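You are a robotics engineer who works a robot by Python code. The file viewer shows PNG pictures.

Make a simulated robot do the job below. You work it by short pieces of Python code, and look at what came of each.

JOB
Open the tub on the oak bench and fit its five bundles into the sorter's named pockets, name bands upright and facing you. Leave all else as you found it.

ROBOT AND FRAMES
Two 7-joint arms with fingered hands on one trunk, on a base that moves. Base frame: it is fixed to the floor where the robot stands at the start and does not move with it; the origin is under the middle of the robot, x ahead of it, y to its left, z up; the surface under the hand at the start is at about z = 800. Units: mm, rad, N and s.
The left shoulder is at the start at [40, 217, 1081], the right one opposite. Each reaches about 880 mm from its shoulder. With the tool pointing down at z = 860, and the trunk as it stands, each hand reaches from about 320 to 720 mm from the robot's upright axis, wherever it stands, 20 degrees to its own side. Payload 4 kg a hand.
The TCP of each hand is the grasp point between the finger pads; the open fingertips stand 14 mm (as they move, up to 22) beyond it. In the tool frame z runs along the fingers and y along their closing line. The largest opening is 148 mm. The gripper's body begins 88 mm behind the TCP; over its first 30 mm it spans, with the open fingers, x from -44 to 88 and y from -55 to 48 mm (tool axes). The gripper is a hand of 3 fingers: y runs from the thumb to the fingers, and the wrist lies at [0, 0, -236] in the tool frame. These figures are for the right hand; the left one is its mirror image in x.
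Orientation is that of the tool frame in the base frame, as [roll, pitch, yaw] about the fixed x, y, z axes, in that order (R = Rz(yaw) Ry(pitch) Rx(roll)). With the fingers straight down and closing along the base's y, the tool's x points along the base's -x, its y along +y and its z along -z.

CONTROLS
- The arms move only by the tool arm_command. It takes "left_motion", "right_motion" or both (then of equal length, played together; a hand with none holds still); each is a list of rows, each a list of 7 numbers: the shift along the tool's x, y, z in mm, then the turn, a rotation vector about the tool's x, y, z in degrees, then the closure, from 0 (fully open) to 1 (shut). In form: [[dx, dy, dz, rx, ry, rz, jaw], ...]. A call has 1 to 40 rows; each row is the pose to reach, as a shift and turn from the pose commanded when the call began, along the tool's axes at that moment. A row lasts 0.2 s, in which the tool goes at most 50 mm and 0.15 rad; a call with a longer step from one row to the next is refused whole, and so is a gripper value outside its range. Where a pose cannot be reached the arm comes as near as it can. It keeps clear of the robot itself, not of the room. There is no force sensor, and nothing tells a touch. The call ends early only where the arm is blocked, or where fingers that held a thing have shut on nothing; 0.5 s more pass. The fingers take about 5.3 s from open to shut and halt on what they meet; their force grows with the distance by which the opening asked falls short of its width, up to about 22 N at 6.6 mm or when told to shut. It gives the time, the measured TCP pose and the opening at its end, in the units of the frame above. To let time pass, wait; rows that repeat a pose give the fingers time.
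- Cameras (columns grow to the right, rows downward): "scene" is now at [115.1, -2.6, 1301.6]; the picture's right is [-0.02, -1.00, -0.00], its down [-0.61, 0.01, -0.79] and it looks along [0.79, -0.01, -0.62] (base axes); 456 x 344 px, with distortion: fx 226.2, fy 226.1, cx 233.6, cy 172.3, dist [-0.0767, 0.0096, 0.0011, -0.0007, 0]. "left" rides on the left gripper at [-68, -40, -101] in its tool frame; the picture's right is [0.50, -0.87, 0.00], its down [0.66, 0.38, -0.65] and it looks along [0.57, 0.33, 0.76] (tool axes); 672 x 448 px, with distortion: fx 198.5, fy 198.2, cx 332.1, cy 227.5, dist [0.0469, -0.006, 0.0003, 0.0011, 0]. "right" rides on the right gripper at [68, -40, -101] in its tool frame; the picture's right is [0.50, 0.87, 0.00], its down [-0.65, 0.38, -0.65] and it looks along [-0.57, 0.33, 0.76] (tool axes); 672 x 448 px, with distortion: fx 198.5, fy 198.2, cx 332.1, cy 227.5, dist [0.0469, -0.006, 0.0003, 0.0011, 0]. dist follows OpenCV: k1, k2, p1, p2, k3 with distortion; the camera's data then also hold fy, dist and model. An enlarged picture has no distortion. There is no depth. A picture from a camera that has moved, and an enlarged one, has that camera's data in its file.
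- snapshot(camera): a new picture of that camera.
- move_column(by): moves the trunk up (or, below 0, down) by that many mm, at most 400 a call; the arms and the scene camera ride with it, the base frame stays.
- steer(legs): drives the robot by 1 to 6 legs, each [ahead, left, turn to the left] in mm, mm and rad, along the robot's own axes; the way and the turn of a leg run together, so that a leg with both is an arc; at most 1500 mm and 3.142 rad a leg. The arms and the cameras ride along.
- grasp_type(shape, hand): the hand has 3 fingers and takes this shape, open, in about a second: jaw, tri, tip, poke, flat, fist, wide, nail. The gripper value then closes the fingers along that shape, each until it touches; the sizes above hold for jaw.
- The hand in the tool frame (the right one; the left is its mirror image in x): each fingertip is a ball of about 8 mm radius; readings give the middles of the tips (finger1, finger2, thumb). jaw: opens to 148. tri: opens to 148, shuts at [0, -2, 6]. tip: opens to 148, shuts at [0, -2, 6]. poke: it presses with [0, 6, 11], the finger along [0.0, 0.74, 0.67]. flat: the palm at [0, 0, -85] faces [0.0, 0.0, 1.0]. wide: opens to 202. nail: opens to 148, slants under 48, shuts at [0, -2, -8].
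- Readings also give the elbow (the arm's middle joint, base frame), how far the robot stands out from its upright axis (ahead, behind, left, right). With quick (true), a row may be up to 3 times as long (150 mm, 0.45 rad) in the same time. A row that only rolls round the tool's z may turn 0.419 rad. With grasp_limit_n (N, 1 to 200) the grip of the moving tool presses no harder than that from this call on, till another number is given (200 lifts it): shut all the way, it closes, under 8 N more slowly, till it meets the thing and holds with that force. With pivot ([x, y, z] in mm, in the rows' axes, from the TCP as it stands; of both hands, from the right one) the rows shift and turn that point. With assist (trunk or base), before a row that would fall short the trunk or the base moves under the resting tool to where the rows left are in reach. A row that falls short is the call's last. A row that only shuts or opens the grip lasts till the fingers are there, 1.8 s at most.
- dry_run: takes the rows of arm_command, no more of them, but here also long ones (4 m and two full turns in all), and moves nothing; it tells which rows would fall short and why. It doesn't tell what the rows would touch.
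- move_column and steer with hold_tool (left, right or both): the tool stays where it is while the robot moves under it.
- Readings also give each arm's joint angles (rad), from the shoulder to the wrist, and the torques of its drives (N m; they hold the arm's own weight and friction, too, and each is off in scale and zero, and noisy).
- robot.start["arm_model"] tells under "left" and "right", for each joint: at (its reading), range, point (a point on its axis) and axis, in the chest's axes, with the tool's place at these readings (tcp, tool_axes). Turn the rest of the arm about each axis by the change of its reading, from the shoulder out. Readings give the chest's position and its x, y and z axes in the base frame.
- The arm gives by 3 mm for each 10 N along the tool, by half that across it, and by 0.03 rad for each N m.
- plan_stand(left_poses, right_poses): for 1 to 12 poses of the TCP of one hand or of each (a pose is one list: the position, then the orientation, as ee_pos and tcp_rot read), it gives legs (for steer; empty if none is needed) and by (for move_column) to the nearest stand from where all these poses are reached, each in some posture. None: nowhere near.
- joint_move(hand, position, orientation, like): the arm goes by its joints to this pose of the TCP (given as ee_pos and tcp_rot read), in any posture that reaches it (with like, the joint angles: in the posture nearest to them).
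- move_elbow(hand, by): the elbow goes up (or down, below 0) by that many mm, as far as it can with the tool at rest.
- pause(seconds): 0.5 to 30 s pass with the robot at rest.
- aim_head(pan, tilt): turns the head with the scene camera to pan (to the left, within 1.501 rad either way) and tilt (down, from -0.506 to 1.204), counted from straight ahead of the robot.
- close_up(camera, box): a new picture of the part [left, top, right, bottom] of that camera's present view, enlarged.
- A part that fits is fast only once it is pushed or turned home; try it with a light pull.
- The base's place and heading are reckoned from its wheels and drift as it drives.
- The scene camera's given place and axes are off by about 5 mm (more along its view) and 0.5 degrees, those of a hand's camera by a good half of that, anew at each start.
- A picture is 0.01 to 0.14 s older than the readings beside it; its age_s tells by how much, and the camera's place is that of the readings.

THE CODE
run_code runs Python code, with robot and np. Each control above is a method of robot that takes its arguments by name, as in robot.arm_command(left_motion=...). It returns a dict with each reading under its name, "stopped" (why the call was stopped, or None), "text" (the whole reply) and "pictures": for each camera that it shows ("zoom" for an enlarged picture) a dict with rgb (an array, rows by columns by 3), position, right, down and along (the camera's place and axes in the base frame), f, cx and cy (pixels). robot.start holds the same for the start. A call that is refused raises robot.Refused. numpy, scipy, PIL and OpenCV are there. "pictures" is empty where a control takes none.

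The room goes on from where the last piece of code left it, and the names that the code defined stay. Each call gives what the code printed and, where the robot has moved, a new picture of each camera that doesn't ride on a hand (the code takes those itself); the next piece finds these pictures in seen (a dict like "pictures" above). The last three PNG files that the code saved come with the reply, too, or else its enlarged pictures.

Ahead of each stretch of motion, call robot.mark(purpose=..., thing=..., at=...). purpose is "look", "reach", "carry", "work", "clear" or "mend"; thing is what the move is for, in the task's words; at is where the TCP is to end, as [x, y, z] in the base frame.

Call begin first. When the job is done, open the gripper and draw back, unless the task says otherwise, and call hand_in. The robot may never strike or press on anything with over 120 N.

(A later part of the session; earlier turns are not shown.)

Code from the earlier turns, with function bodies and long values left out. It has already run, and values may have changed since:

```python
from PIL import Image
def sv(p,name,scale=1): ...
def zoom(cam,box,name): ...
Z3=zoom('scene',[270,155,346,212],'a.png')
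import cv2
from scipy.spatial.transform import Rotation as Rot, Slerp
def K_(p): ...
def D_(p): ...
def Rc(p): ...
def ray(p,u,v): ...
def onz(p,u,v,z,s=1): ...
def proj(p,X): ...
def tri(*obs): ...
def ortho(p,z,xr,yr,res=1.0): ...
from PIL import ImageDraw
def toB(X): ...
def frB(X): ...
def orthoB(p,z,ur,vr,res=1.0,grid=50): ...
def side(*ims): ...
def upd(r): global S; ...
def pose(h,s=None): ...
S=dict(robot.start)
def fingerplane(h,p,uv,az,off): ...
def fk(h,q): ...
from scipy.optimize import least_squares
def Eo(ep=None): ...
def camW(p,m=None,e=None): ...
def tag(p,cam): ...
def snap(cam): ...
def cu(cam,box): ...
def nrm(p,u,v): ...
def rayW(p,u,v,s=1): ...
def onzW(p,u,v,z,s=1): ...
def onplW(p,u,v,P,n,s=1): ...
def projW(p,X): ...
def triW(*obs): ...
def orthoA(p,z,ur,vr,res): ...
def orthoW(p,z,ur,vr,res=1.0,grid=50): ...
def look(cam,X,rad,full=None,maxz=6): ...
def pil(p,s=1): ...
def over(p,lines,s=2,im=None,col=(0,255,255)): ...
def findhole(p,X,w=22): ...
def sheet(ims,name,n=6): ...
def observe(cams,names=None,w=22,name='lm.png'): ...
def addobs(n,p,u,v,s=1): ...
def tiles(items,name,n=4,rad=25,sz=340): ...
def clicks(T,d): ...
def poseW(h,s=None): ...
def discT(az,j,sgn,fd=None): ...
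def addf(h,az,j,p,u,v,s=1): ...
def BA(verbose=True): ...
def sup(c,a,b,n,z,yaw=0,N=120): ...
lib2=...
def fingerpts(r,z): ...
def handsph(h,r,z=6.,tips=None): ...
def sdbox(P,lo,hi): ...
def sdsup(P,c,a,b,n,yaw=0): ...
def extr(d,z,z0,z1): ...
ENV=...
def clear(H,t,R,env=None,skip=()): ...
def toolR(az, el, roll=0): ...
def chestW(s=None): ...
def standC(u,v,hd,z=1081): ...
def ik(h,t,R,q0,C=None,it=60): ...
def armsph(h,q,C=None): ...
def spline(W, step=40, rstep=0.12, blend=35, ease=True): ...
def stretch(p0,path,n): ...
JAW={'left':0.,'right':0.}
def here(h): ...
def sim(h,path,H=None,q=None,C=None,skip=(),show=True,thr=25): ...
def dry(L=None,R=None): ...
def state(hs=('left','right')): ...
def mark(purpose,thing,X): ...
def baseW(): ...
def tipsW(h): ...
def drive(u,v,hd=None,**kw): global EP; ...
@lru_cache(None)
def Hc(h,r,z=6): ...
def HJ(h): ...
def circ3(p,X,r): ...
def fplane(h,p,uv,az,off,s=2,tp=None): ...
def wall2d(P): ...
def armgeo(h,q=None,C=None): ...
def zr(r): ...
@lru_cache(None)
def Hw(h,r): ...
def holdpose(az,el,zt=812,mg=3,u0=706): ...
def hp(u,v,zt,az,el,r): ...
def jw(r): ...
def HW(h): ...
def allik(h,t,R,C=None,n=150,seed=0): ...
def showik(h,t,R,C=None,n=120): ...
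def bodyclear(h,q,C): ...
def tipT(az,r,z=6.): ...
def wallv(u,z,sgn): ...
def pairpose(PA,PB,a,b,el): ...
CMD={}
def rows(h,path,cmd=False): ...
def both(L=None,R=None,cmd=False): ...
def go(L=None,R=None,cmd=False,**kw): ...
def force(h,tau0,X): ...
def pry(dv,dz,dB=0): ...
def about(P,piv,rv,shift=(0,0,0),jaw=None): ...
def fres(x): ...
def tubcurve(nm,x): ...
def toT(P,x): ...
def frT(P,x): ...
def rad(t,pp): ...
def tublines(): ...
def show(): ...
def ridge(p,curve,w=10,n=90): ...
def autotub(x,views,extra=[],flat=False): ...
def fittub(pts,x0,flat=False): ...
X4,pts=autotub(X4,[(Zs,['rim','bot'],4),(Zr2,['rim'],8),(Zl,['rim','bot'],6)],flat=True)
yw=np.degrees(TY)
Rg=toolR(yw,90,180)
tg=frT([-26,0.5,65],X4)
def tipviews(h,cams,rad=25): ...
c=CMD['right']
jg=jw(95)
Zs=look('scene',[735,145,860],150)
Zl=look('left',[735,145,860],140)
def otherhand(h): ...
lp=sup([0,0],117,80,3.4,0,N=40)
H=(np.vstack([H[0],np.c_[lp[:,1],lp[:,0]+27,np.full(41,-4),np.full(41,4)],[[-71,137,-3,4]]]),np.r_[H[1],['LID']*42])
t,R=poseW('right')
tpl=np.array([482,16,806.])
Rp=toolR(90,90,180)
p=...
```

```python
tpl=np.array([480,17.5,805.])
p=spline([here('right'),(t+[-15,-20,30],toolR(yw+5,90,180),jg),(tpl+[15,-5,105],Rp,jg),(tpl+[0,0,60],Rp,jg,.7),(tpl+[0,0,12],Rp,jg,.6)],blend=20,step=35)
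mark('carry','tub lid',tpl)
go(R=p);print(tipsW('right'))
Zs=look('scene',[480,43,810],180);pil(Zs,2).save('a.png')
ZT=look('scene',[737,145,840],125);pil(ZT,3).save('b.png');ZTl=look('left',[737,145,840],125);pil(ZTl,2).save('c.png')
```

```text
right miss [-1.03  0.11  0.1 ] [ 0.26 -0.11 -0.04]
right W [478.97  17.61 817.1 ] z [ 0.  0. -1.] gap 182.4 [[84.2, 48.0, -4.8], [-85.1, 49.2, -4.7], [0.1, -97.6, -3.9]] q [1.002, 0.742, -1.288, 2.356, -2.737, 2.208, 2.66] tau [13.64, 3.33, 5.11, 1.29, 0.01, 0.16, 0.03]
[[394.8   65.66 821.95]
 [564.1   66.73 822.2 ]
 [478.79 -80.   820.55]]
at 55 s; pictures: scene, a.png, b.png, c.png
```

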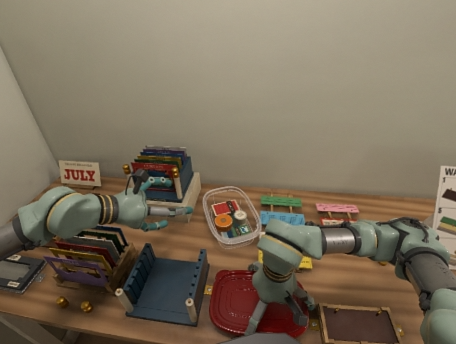

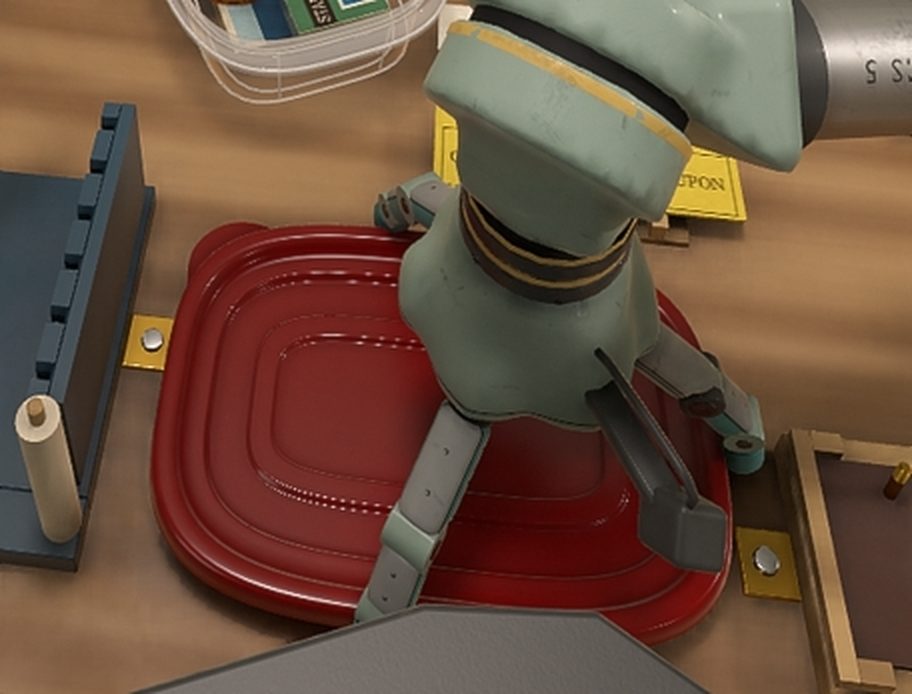

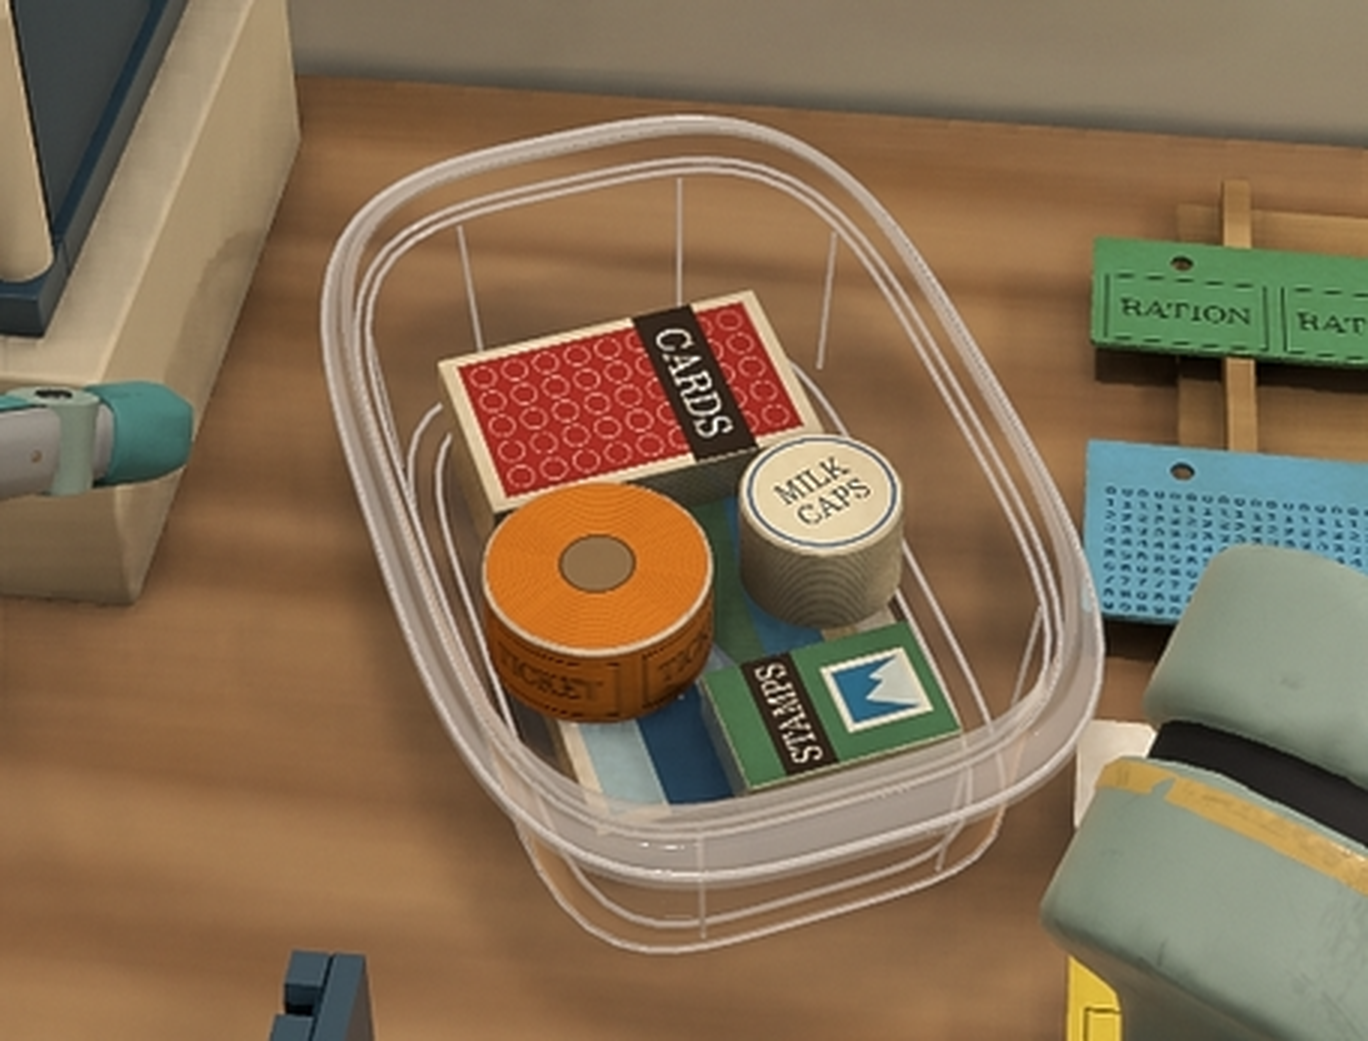

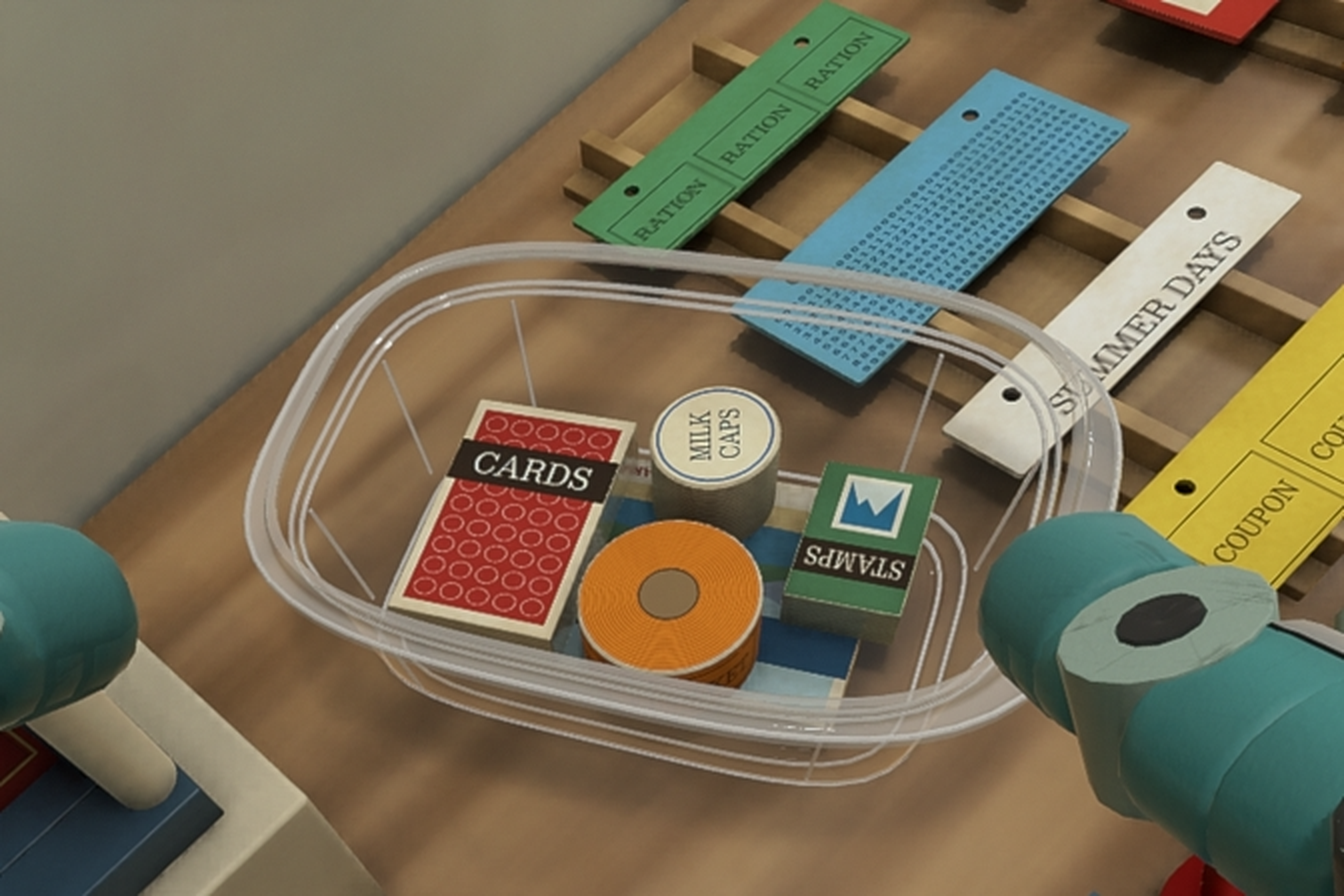

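```python
t,R=poseW('right')
p=spline([here('right'),(np.array([480,16,805.5]),Rp,jg)],step=6)
go(R=p)
mark('clear','tub lid',[480,16,805.5])
go(R=[(p[-1][0],Rp,jw(104))],cmd=True);print(tipsW('right'))
F={'c1':((438,361),(388,607)),'c2':((752,291),(480,400)),'c3':((820,428),(636,422)),'c4':((494,513),(552,641)),'tick':((598,563),(668,593)),'milk':((821,493),(716,436)),'s1':((702,674),(783,595)),'s2':((904,623),(827,461)),'s3':((962,731),(941,477)),'s4':((748,793),(903,616))}
G={}
for n,(a,b) in F.items():
    X,e=triW((ZT,*a,3),(ZTl,*b,2));G[n]=X;print(n,X,e,toT(X,X4))
for a,b in [('c1','c2'),('c2','c3'),('c3','c4'),('c4','c1'),('s1','s2'),('s2','s3'),('s4','s1')]: print(a,b,np.linalg.norm(G[a]-G[b]).round(1))
for n in ('c4','s4','s1'):
    Z=look('left',G[n]-[0,0,8],22);globals()['Z_'+n]=Z
sheet([over(globals()['Z_'+n],[np.array([G[n]-[0,0,k]]) for k in range(0,40,5)],1) for n in ('c4','s4')]+[pil(look('scene',G[n]-[0,0,15],35),1.45) for n in ('tick','milk')],'a.png',2)
```

```text
right miss [-0.91 -0.15  1.  ] [ 0.26 -0.   -0.04]
right W [479.09  15.85 806.5 ] z [ 0.  0. -1.] gap 183.3 [[84.2, 48.0, -4.8], [-85.1, 49.2, -4.7], [0.1, -97.6, -3.9]] q [0.972, 0.75, -1.297, 2.346, -2.754, 2.18, 2.656] tau [13.41, 3.77, 5.36, 1.5, 0.0, 0.13, -0.03]
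right miss [-0.81 -0.12  1.1 ] [ 0.26 -0.11 -0.04]
right W [479.19  15.88 806.6 ] z [ 0.  0. -1.] gap 192.4 [[90.4, 51.9, -7.7], [-90.4, 51.9, -7.3], [-0.1, -103.5, -9.1]] q [0.972, 0.75, -1.297, 2.346, -2.754, 2.18, 2.656] tau [13.41, 3.2, 5.19, 1.81, -0.03, 0.24, 0.0]
[[388.81  67.82 814.36]
 [569.61  67.68 814.32]
 [479.19 -87.66 815.22]]
c1 [790.35 219.9  831.1 ] [1.1, 1.1] [79.99 44.92 31.1 ]
c2 [829.52 139.15 829.94] [0.3, 0.3] [ 81.13 -44.82  29.94]
c3 [775.31 115.83 833.01] [0.5, 0.5] [ 22.15 -42.9   33.01]
c4 [737.02 195.28 832.04] [0.9, 0.9] [21.24 45.3  32.04]
tick [714.88 165.09 841.74] [0.4, 0.4] [-11.63  27.37  41.74]
milk [742.33 112.9  843.61] [0.3, 0.3] [ -8.95 -31.54  43.61]
s1 [693.01 137.16 830.17] [0.6, 0.6] [-43.29  11.37  30.17]
s2 [715.    89.89 830.33] [0.3, 0.3] [-43.47 -40.76  30.33]
s3 [682.97  74.36 830.72] [0.1, 0.1] [-79.06 -41.21  30.72]
s4 [659.51 122.27 831.05] [0.1, 0.1] [-79.94  12.13  31.05]
c1 c2 89.8
c2 c3 59.1
c3 c4 88.2
c4 c1 58.8
s1 s2 52.1
s2 s3 35.6
s4 s1 36.7
at 58 s; pictures: scene, a.png
```

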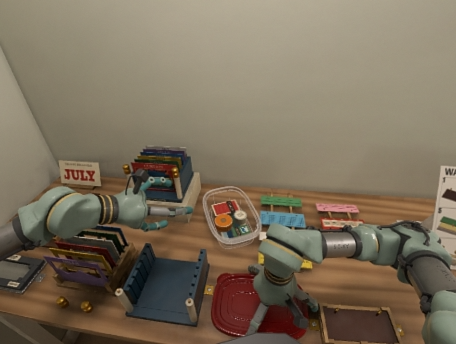

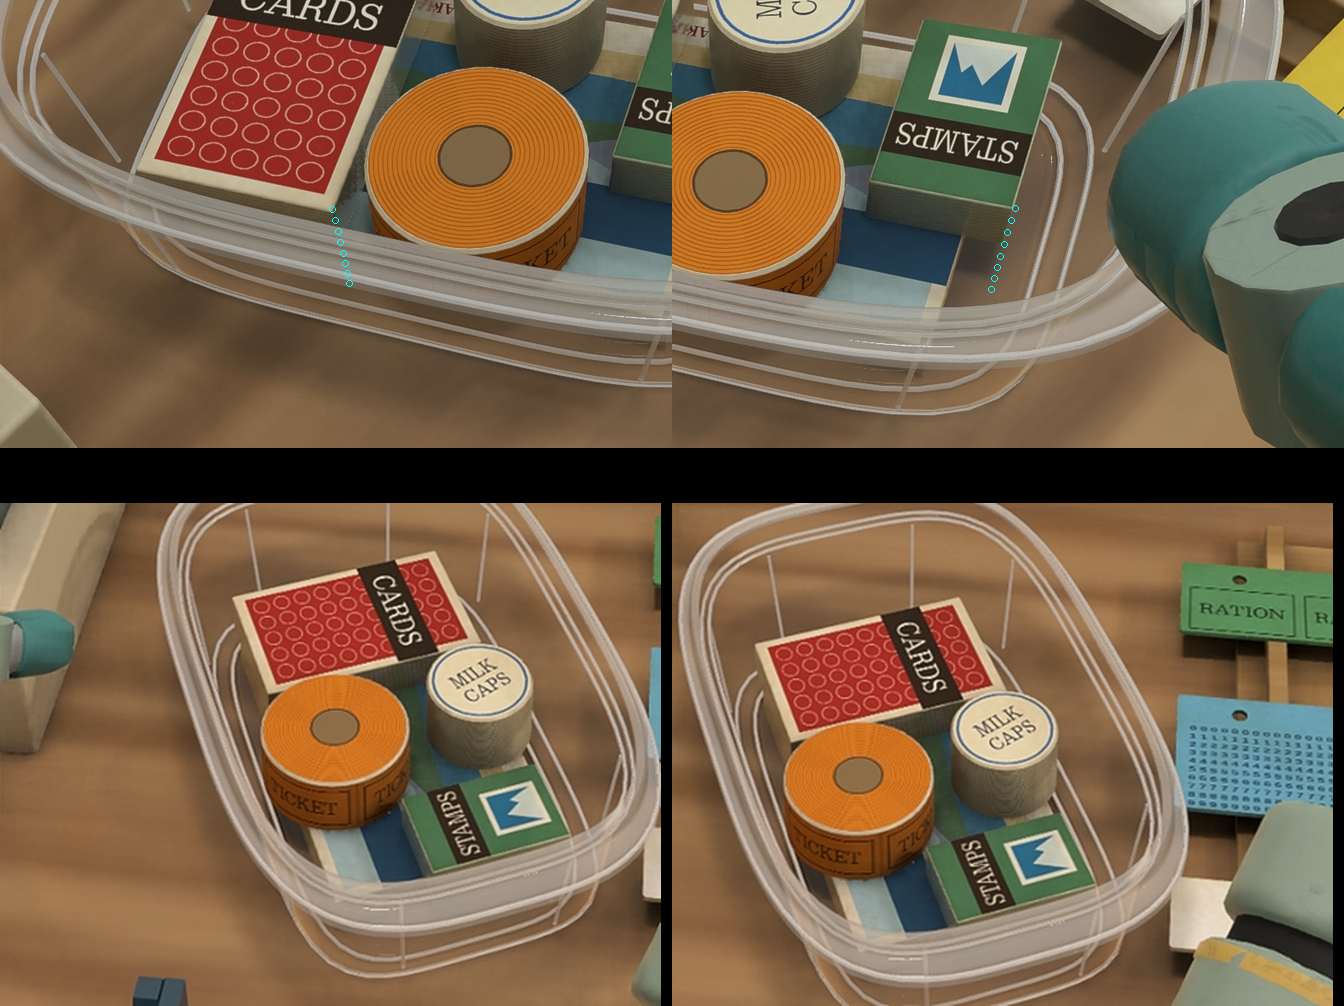

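```python
def orthoT(p,z,x,ur,vr,res,grid=10):
    xs=np.arange(ur[1],ur[0],-res); ys=np.arange(vr[1],vr[0],-res);X,Y=np.meshgrid(xs,ys,indexing='ij')
    uv=projW(p,frT(np.stack([X.ravel(),Y.ravel(),np.full(X.size,z)],1),x)).astype(np.float32).reshape(X.shape+(2,))
    im=Image.fromarray(cv2.remap(np.asarray(p['rgb']).astype(np.uint8),uv[...,0],uv[...,1],cv2.INTER_CUBIC));d=ImageDraw.Draw(im,'RGBA')
    for u in range(int(np.ceil(ur[0]/grid))*grid,int(ur[1])+1,grid):
        y=(ur[1]-u)/res; d.line([(0,y),(im.width,y)],fill=(0,255,255,50)); d.text((2,y),str(u),fill=(255,255,0,255))
    for v in range(int(np.ceil(vr[0]/grid))*grid,int(vr[1])+1,grid):
        xx=(vr[1]-v)/res; d.line([(xx,0),(xx,im.height)],fill=(0,255,255,50)); d.text((xx+2,12),str(v),fill=(255,255,0,255))
    return im
side(orthoT(ZT,72,X4,(-135,135),(-95,95),.28,20),orthoT(ZTl,72,X4,(-135,135),(-95,95),.28,20)).save('a.png')
side(orthoT(ZT,15,X4,(-135,135),(-95,95),.28,20),orthoT(ZTl,15,X4,(-135,135),(-95,95),.28,20)).save('b.png')
print(onzW(Z3,759,372,800,2),[onzW(Z3,779,290,z,2) for z in (834,836,838)])
orthoW(Z3,836,(380,620),(-980,-640),.3,20).save('c.png')
def fp(h,uv,az,off,s=2):
    p=snapc[h];return fplane(h,p,uv,az,off,s)
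snapc={h:snap(h) for h in ('left','right')}
for r_,tm_,td,fm,fd in [(109,(190,455),(110,299),(1119,447),(1149,298)),(82,(320,440),(358,326),(991,438),(958,324)),(58,(305,437),(448,366),(996,436),(897,347)),(55,(315,438),(460,371),(990,437),(889,349))]:
    print(r_,'thumb',fp('right',tm_,-90,12),fp('right',td,-90,8.1),'finger',fp('right',fm,30,8.6),fp('right',fd,30,8.1))
print(39.7,fp('right',(949,438),30,8.6),fp('right',(840,367),30,8.1))
```

```text
[ 414.21 -954.36  800.  ] [array([ 415.5 , -957.25,  834.  ]), array([ 414.16, -953.53,  836.  ]), array([ 412.83, -949.82,  838.  ])]
109 thumb [ 77.38 -58.31] [104.77 -32.72] finger [ 77.71 -54.43] [ 99.91 -27.44]
82 thumb [ 68.43 -49.62] [ 81.23 -13.74] finger [ 67.39 -45.68] [ 79.29 -11.99]
58 thumb [ 70.13 -49.95] [ 63.   -14.23] finger [ 68.12 -45.62] [ 67.54 -10.52]
55 thumb [ 69.1  -49.55] [ 60.39 -14.18] finger [ 67.39 -45.41] [66.03 -9.93]
39.7 [ 62.72 -42.65] [55.24 -8.37]
at 58 s; pictures: a.png, b.png, c.png
```

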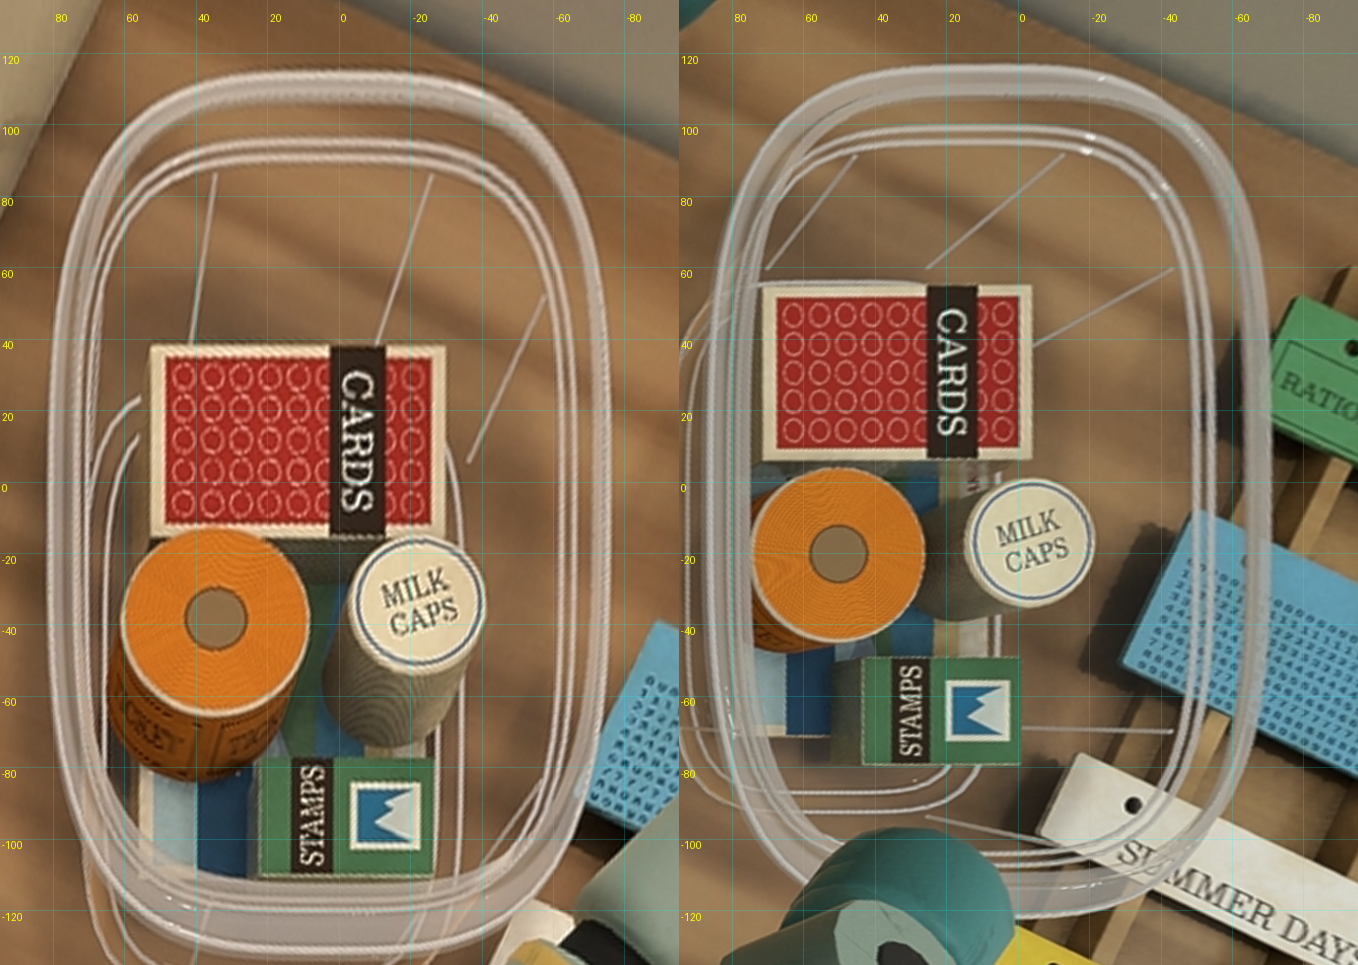

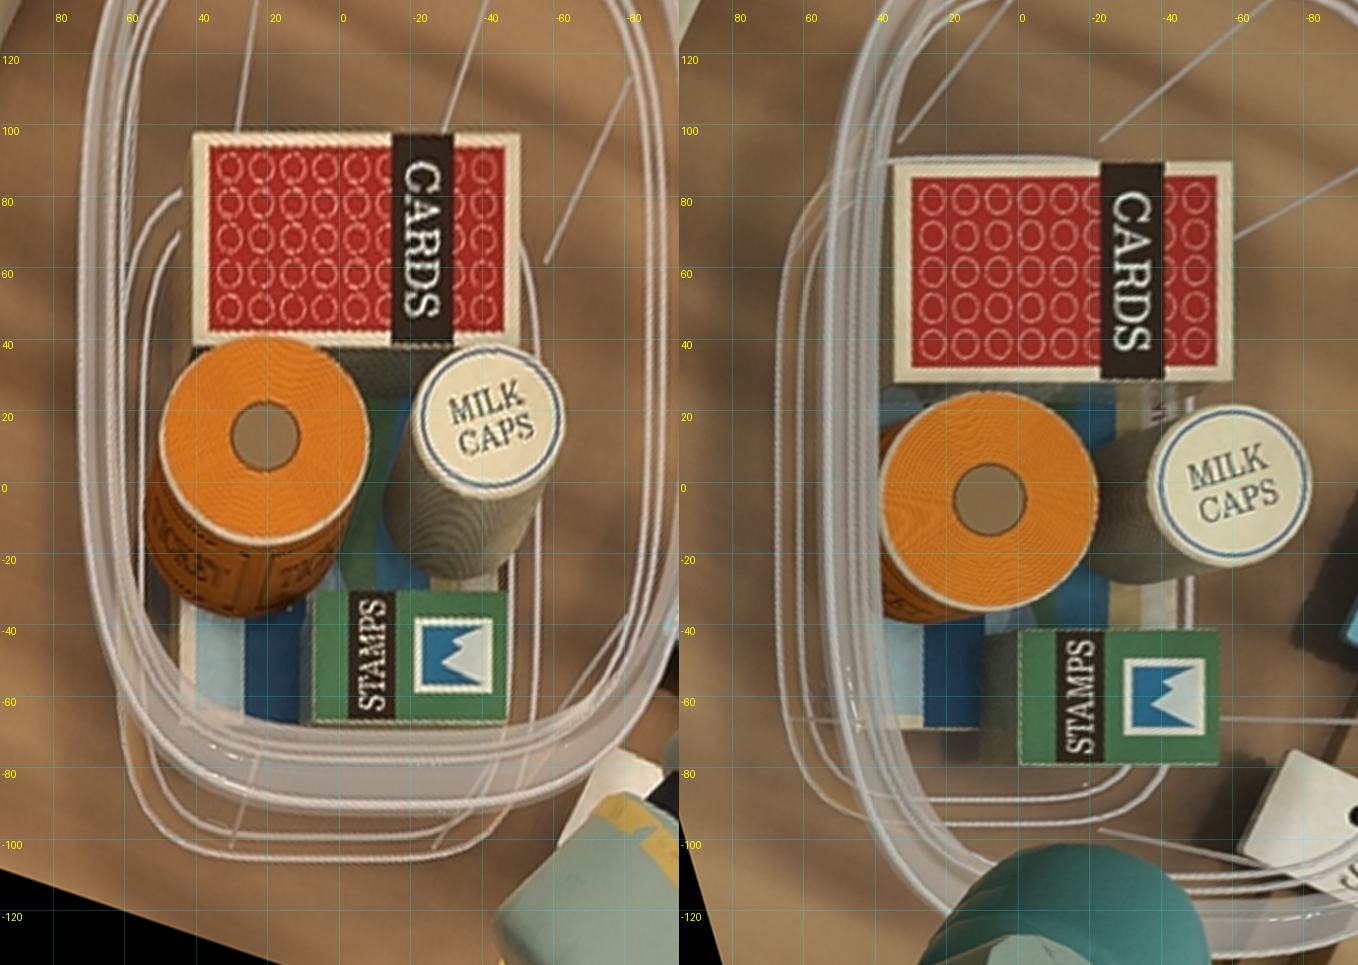

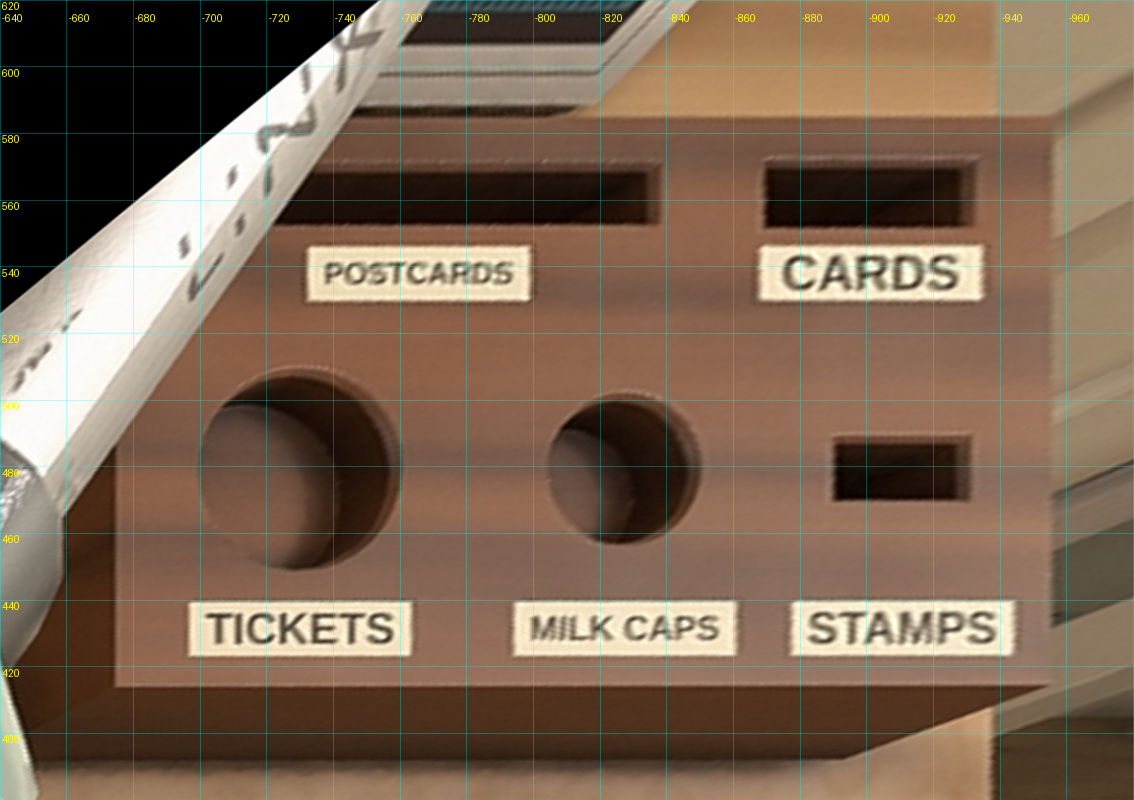

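```python
for h in ('left','right'):
    for i in range(2):
        p=snap(h);t,R=pose(h);print(h,R.T@(p['position']-t),(R.T@p['R']).round(4).tolist())
print(S['time_s'],S['robot x, y, heading'],S['chest position'])
```

```text
left [ -66.94  -39.88 -101.09] [[0.5017, 0.6553, 0.5647], [-0.865, 0.3794, 0.3283], [0.0009, -0.6532, 0.7572]]
left [ -66.94  -39.88 -101.09] [[0.5017, 0.6553, 0.5647], [-0.865, 0.3794, 0.3283], [0.0009, -0.6532, 0.7572]]
right [  69.36  -40.8  -100.63] [[0.5007, -0.6569, -0.5637], [0.8656, 0.3791, 0.3271], [-0.0011, -0.6518, 0.7584]]
right [  69.36  -40.8  -100.63] [[0.5007, -0.6569, -0.5637], [0.8656, 0.3791, 0.3271], [-0.0011, -0.6518, 0.7584]]
57.9 [121.9, 14.0, -0.002] [122.1, 18.0, 1158.8]
at 58 s; pictures: none, as the robot has not moved
```

```python
def camT(h):
    s=1 if h=='right' else -1;e=np.array([s*.866,-.5,0]);c,sn=.7578,.6525
    al=-e*sn+np.array([0,0,c]);dn=-e*c-np.array([0,0,sn]);return e*79.0+[0,0,-100.9],np.c_[np.cross(dn,al),dn,al]
def poseC(h,p=None):
    p=p or snap(h);o,Q=camT(h);R=p['R']@Q.T;t=np.array(p['position'])-R@o;A,b=Eo(p['ep']);U,_,Vt=np.linalg.svd(A@R);return A@t+b,U@Vt
def fp(h,uv,az,off,s=2): return fplane(h,snapc[h],uv,az,off,s,poseC(h,snapc[h]))
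dat=[]
for r_,z_,tm_,td,fm,fd in [(109.5,-12,(190,455),(110,299),(1119,447),(1149,298)),(82,6,(320,440),(358,326),(991,438),(958,324)),(58,6,(305,437),(448,366),(996,436),(897,347)),(55,6,(315,438),(460,371),(990,437),(889,349))]:
    dat.append((r_,z_,fp('right',tm_,-90,12),fp('right',td,-90,8.1),fp('right',fm,30,8.6),fp('right',fd,30,8.1)));print(dat[-1],[np.linalg.norm(dat[-1][k]-dat[-1][k+1]).round(1) for k in (2,4)],[np.linalg.norm(dat[-1][k]-[r_,z_]).round(1) for k in (3,5)])
print(39.7,fp('right',(949,438),30,8.6),fp('right',(840,367),30,8.1))
for h in ('left','right'): print(poseC(h)[0],poseW(h)[0])
Z1=look('left',frT([100,0,65],X4),30);Z2=look('left',frT([-105,20,65],X4),30);Z3_=look('left',frT([0,75,65],X4),30);Z4_=look('left',frT([0,-72,65],X4),30)
def ring(a,b,z): return frT(sup([0,0],a,b,3.7,z),X4)
sheet([over(Z,[ring(111,73.5,70)],1,over(Z,[ring(104,67,57)],1),(255,0,0)) for Z in (Z1,Z2,Z3_,Z4_)],'a.png',2)
```

```text
(109.5, -12, array([ 75.58, -59.34]), array([102.59, -34.13]), array([ 76.49, -55.81]), array([ 98.07, -29.49])) [np.float64(37.0), np.float64(34.0)] [np.float64(23.2), np.float64(20.9)]
(82, 6, array([ 66.77, -50.8 ]), array([ 79.39, -15.49]), array([ 66.42, -47.29]), array([ 77.97, -14.46])) [np.float64(37.5), np.float64(34.8)] [np.float64(21.7), np.float64(20.9)]
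(58, 6, array([ 68.44, -51.13]), array([ 61.45, -15.99]), array([ 67.14, -47.23]), array([ 66.52, -13.02])) [np.float64(35.8), np.float64(34.2)] [np.float64(22.3), np.float64(20.8)]
(55, 6, array([ 67.44, -50.73]), array([ 58.88, -15.94]), array([ 66.42, -47.03]), array([ 65.05, -12.46])) [np.float64(35.8), np.float64(34.6)] [np.float64(22.3), np.float64(21.0)]
39.7 [ 61.87 -44.35] [ 54.54 -10.93]
[619.55 282.47 982.7 ] [620.62 282.37 983.7 ]
[478.07  14.7  806.24] [479.19  15.88 806.6 ]
at 58 s; pictures: a.png
```

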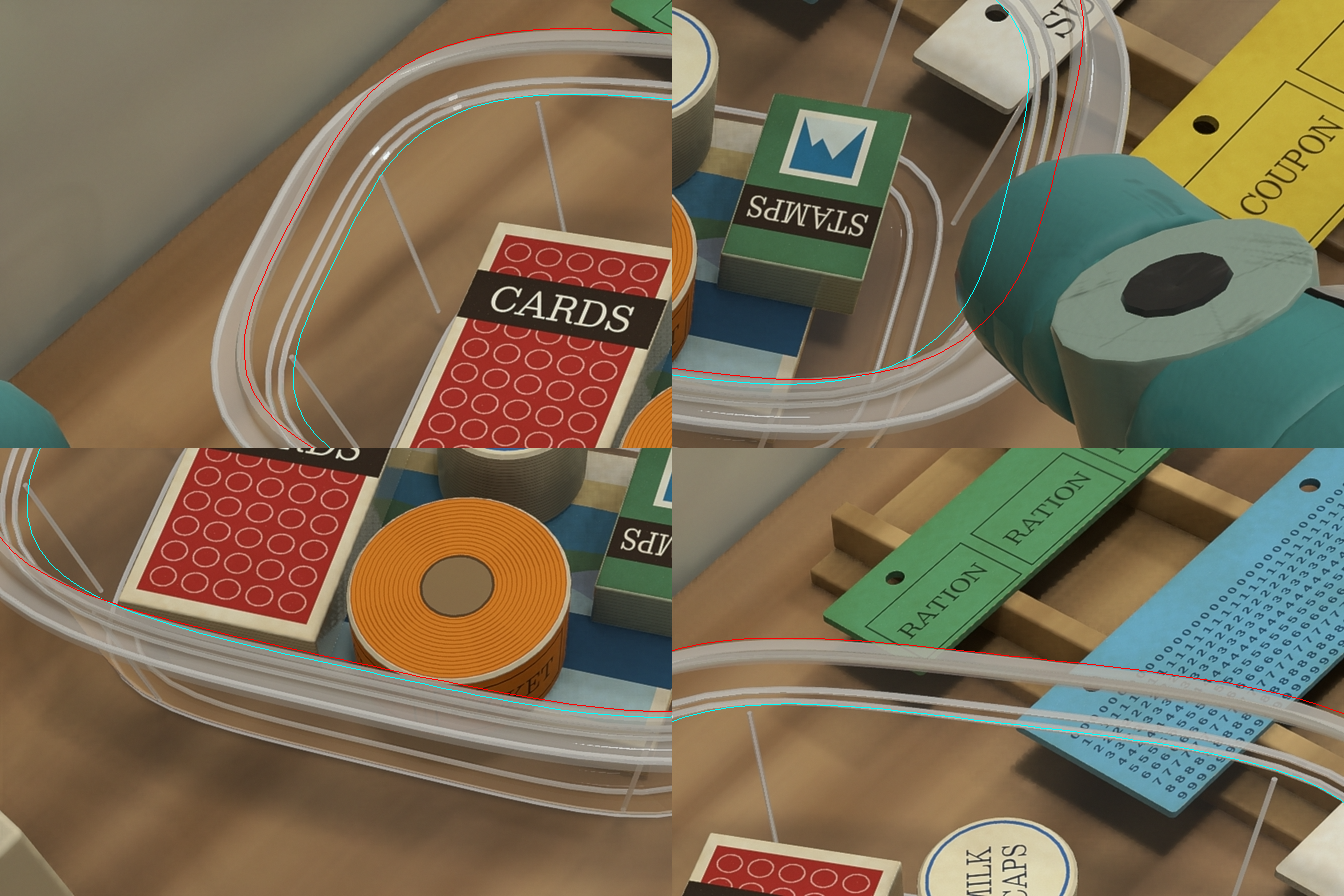

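```python
FB=np.array([38.,-91.])
def fingerpts(r,z,thumb=False):
    L=np.array([49.5,36.5,22.3] if thumb else [52.2,34.4,21.])
    def pts(x):
        a=np.array([x[0],x[0]-x[1],x[0]-(x[1]+.14 if thumb else 1.72*x[1])]);return FB+np.vstack([[0,0],np.cumsum(np.c_[np.sin(a),np.cos(a)]*L[:,None],0)])
    s=least_squares(lambda x:pts(x)[3]-[r,z],[0.5,0.5],bounds=([-2,0],[2,2.2]));return pts(s.x)
src=lib2[lib2.index('def handsph'):lib2.index('def sdbox')].replace('P=fingerpts(rr,zz)','P=fingerpts(rr,zz,k==2)');exec(src);Hc.cache_clear();Hw.cache_clear()
XT=X4.copy()
def inT(f): return lambda P:f(toT(P,XT))
def tubshell(P):
    z=P[:,2];k=np.clip((z-3)/54,0,1);c=np.zeros(2)
    d1=extr(np.abs(sdsup(P,c,97.5+6.5*k,60.8+6.4*k,4.1))-.8,z,0,58)
    d2=extr(np.abs(sdsup(P,c,111.5,74.5,3.7))-3,z,57,70);return np.minimum(d1,d2)
def cyl(c,r,z0,z1): return lambda P:extr(np.hypot(P[:,0]-c[0],P[:,1]-c[1])-r,P[:,2],z0,z1)
ENV.pop('tubwall');ENV['tub']=inT(tubshell)
ENV['flange']=inT(lambda P:extr(np.maximum(sdsup(P,np.zeros(2),125,81,3.15),-sdsup(P,np.zeros(2),111,74,3.7)),P[:,2],57,63))
ENV['post']=inT(lambda P:sdbox(P,[-69,-45,0],[71,45,15]));ENV['cards']=inT(lambda P:sdbox(P,[22,-44,15],[80.5,45,31.5]));ENV['stamps']=inT(lambda P:sdbox(P,[-79.5,-41,15],[-43.4,12,30.5]))
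ENV['tick']=inT(cyl([-11.6,27.4],28,15,42));ENV['milk']=inT(cyl([-9,-31.5],21,15,43.7))
ENV['lid']=lambda P:extr(sdsup(P,np.array([479,42]),80,118,3.4),P[:,2],800,813)
ENV['sorter']=lambda P:sdbox(P,[414,-956,800],[586,-674,836])
def near_(c,thr=12): return {k:v for k,v in c.items() if v[0]<thr}
yw=np.degrees(XT[5])
def pinchpose(h,c,R,third,r):   # c: middle between the two pinching tips
    return c-R@tipT(third+180,r/2)
for az,el in [(90,73),(80,73),(75,73),(85,70)]:
    Rm=toolR(yw+az,el,120);cm=frT([-9,-31.5,40.3],XT);tm=pinchpose('right',cm,Rm,150,33.3)
    print(az,el,near_(clear(Hc('right',39),tm,Rm)),near_(clear(handsph('right',[33.3,22,33.3]),tm,Rm),6))
Rm=toolR(yw+85,73,120);tm=pinchpose('right',cm,Rm,150,33.3)
t,R=poseW('right');j0=JAW['right']
p=spline([here('right'),(t+[0,0,45],R,j0),(t+[40,0,120],Slerp([0,1],Rot.from_matrix([R,Rm]))([.15]).as_matrix()[0],jw(85)),(tm+[0,0,75],Rm,jw(45)),(tm+[0,0,20],Rm,jw(39),.6)],step=32)
sim('right',p,HW('right'));dry(R=p)
```

```text
90 73 {'tub': (7.1, 'f01'), 'cards': (-0.0, 'f22'), 'stamps': (1.0, 'f02'), 'tick': (6.6, 'f12'), 'milk': (4.9, 'f22')} {'cards': (1.1, 'f22'), 'stamps': (3.3, 'f02'), 'tick': (1.6, 'f12'), 'milk': (-0.2, 'f22')}
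80 73 {'flange': (6.8, 'f21'), 'tub': (1.4, 'f21'), 'cards': (-0.0, 'f22'), 'stamps': (1.0, 'f02'), 'tick': (6.6, 'f12'), 'milk': (4.9, 'f02')} {'tub': (2.9, 'f21'), 'cards': (1.2, 'f22'), 'stamps': (3.5, 'f02'), 'tick': (1.6, 'f12'), 'milk': (-0.2, 'f22')}
75 73 {'flange': (3.9, 'f21'), 'tub': (-2.0, 'f21'), 'cards': (-0.0, 'f22'), 'stamps': (1.0, 'f02'), 'tick': (6.6, 'f12'), 'milk': (4.9, 'f02')} {'flange': (5.9, 'f21'), 'tub': (0.2, 'f21'), 'cards': (1.3, 'f22'), 'stamps': (3.8, 'f02'), 'tick': (1.6, 'f12'), 'milk': (-0.2, 'f22')}
85 70 {'flange': (8.1, 'f21'), 'tub': (2.2, 'f21'), 'cards': (-0.2, 'f22'), 'stamps': (0.8, 'f02'), 'tick': (9.3, 'f12'), 'milk': (4.9, 'f22')} {'tub': (4.0, 'f21'), 'cards': (1.1, 'f22'), 'stamps': (3.3, 'f02'), 'tick': (3.5, 'f12'), 'milk': (-0.2, 'f22')}
right 21 rows; err 0.1 q [ 1.33  0.48 -1.29  1.11 -2.13  1.75  0.58] margin [1.55 0.88 1.27 0.14 0.11 0.57 0.35] maxdq 0.20 {'table': (24.7, 'f22', 0), 'strips': (17.8, 'f12', 0), 'frame': (1.8, 'f22', 0), 'lid': (14.6, 'f02', 0), 'tub': (14.5, 'f21', 20), 'milk': (12.4, 'f22', 20), 'flange': (20.5, 'f21', 20), 'cards': (20.0, 'f22', 20), 'stamps': (21.0, 'f02', 20)}
dry: every row is in reach
right fingertips at the last pose, as now bent (base frame): [[643.0, -191.0, 862.0], [734.0, -42.0, 907.0], [824.0, -192.0, 862.0]]
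at 58 s; pictures: scene
```

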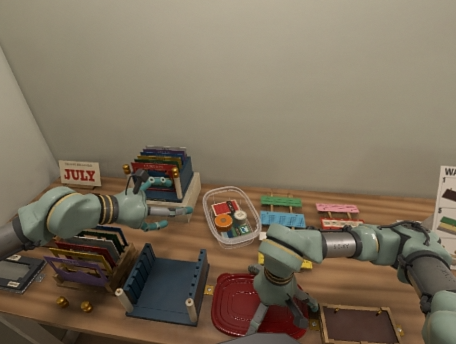

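```python
Rm=toolR(yw+90,73,120);tm=pinchpose('right',cm,Rm,150,33.3)
p=spline([here('right'),(t+[0,4,45],R,j0),(t+[40,5,120],Slerp([0,1],Rot.from_matrix([R,Rm]))([.15]).as_matrix()[0],jw(85)),(tm+[0,0,90],Rm,jw(45)),(tm+[0,0,40],Rm,jw(39),.6)],step=32)
p=[(a,b,j0 if i<2 else jw(39)) for i,(a,b,_) in enumerate(p)]
mark('reach','milk caps',tm)
go(R=p)
for h in ('left','right'): print(poseC(h)[0],poseW(h)[0])
Zr=look('right',frT([-9,-10,35],XT),75);pil(Zr,2).save('a.png')
```

```text
right miss [ 0.45 -0.74 -0.61] [-0.27  0.13  0.02]
right W [736.69 125.   890.3 ] z [-0.13  0.26 -0.96] gap 62.2 [[33.4, 20.2, 6.0], [-33.9, 18.9, 6.2], [0.1, -38.8, 6.5]] q [1.398, 0.49, -1.351, 1.136, -2.072, 1.784, 0.503] tau [21.74, 0.63, 6.09, 0.96, 0.05, 0.1, 0.04]
[619.56 282.78 982.71] [620.61 282.68 983.7 ]
[734.87 124.81 890.75] [736.69 125.   890.3 ]
at 63 s; pictures: scene, a.png
```

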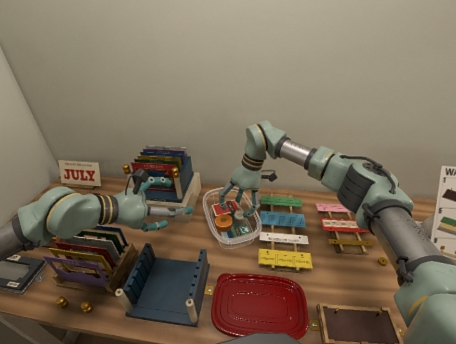

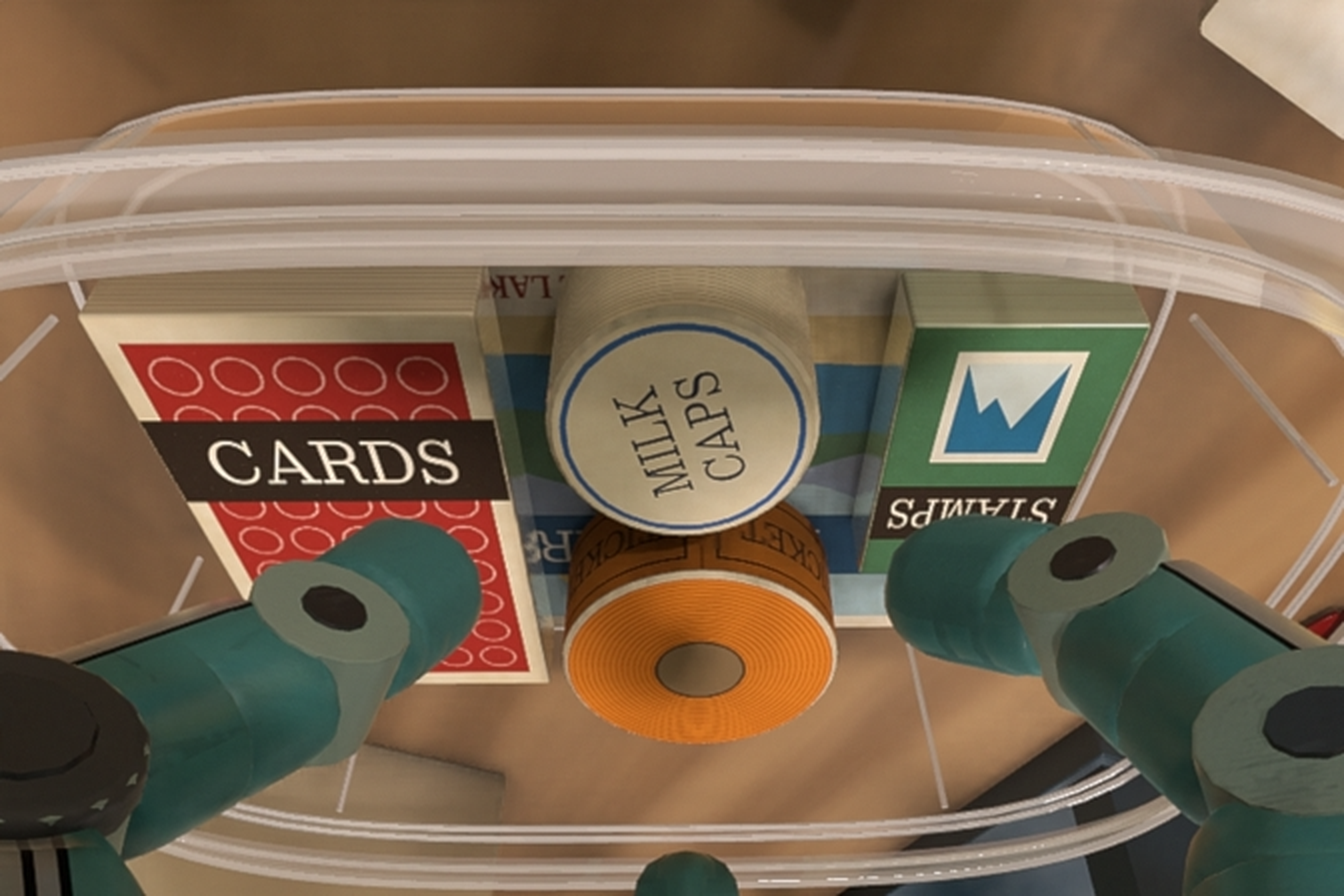

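```python
for n,c in dict(c2=(81,316),c3=(476,316),c4=(549,683),s2=(912,327),s3=(1149,326),tick=(700,669)).items():
    a,b=F[n];X,e=triW((ZT,*a,3),(ZTl,*b,2),(Zr,*c,2));print(n,toT(X,XT),e)
def fitcircle(views,c0,r0):
    def f(x): return [np.hypot(*(onzW(p,u,v,x[2],s)-x[:3])[:2])-x[3] for p,s,P in views for u,v in P]
    s=least_squares(f,[*c0,r0]);return s.x,np.std(s.fun)
x,e=fitcircle([(Zr,2,[(565,425),(803,428),(685,326),(683,529),(600,353),(770,353)]),(ZT,3,[(746,497),(897,488),(822,439),(820,547)]),(ZTl,2,[(655,440),(777,434),(720,391),(712,483)])],G['milk'],19);print(toT(x[:3],XT),x[3],e)
side(orthoT(Zr,43.7,XT,(-50,30),(-65,65),.2,10),orthoT(Zr,31,XT,(-90,90),(-65,65),.25,10)).save('a.png')
```

```text
c2 [ 79.58 -43.7   31.29] [0.8, 0.7, 0.7]
c3 [ 21.53 -43.2   32.67] [1.1, 0.6, 1.4]
c4 [21.14 45.39 32.25] [0.8, 0.9, 0.1]
s2 [-44.17 -40.46  31.01] [0.2, 0.8, 0.7]
s3 [-79.74 -40.82  31.63] [0.1, 0.8, 0.7]
tick [-12.42  27.76  42.57] [0.6, 0.7, 0.6]
[ -9.57 -31.12  44.36] 18.553574006372433 0.6673915385548471
at 63 s; pictures: a.png
```

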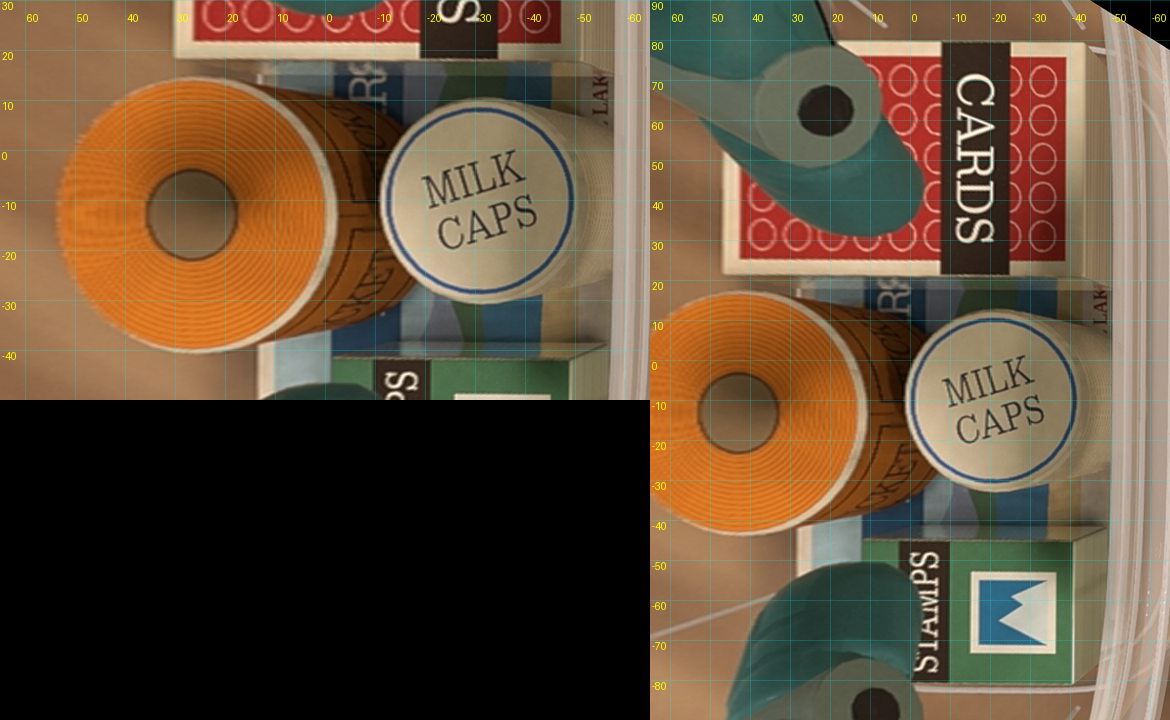

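```python
def dC(h): return poseW(h)[0]-poseC(h)[0]
cm=frT([-10,-30.8,40.8],XT);tm=pinchpose('right',cm,Rm,150,33)+dC('right')
go(R=spline([here('right'),(tm,Rm,jw(39))],step=16));print(toT(tipsW('right')-dC('right'),XT))
jg=jw(29)
go(R=[(tm,Rm,jg)],cmd=True,grasp_limit_n=12);print(toT(tipsW('right')-dC('right'),XT))
Zr=look('right',frT([-9,-20,42],XT),55);Zl=look('left',frT([-9,-20,42],XT),60);side(pil(Zr),pil(Zl)).save('a.png')
```

```text
right miss [ 0.48 -0.64  1.69] [-0.19 -0.21 -0.06]
right W [737.41 125.37 852.6 ] z [-0.12  0.26 -0.96] gap 62.4 [[33.4, 20.2, 6.0], [-33.9, 18.9, 6.2], [0.1, -38.8, 6.5]] q [1.337, 0.476, -1.349, 1.103, -2.079, 1.714, 0.501] tau [17.73, 0.62, 5.04, 0.85, 0.23, 0.38, 0.09]
[[-43.29 -33.7   41.46]
 [ -8.49  21.51  57.93]
 [ 24.45 -34.26  40.92]]
right miss [-1.35 -0.04 -1.71] [-0.22  0.07  0.01]
right W [735.58 125.97 849.2 ] z [-0.13  0.26 -0.96] gap 41.0 [[21.3, 17.1, 5.2], [-12.8, 6.7, 0.8], [0.3, -29.0, 5.3]] q [1.332, 0.476, -1.349, 1.103, -2.079, 1.714, 0.501] tau [21.28, 1.06, 5.54, 0.81, 0.16, 0.25, 0.05]
[[-33.83 -25.94  43.09]
 [ -7.74  -3.92  54.27]
 [ 16.59 -30.56  41.44]]
at 65 s; pictures: scene, a.png
```

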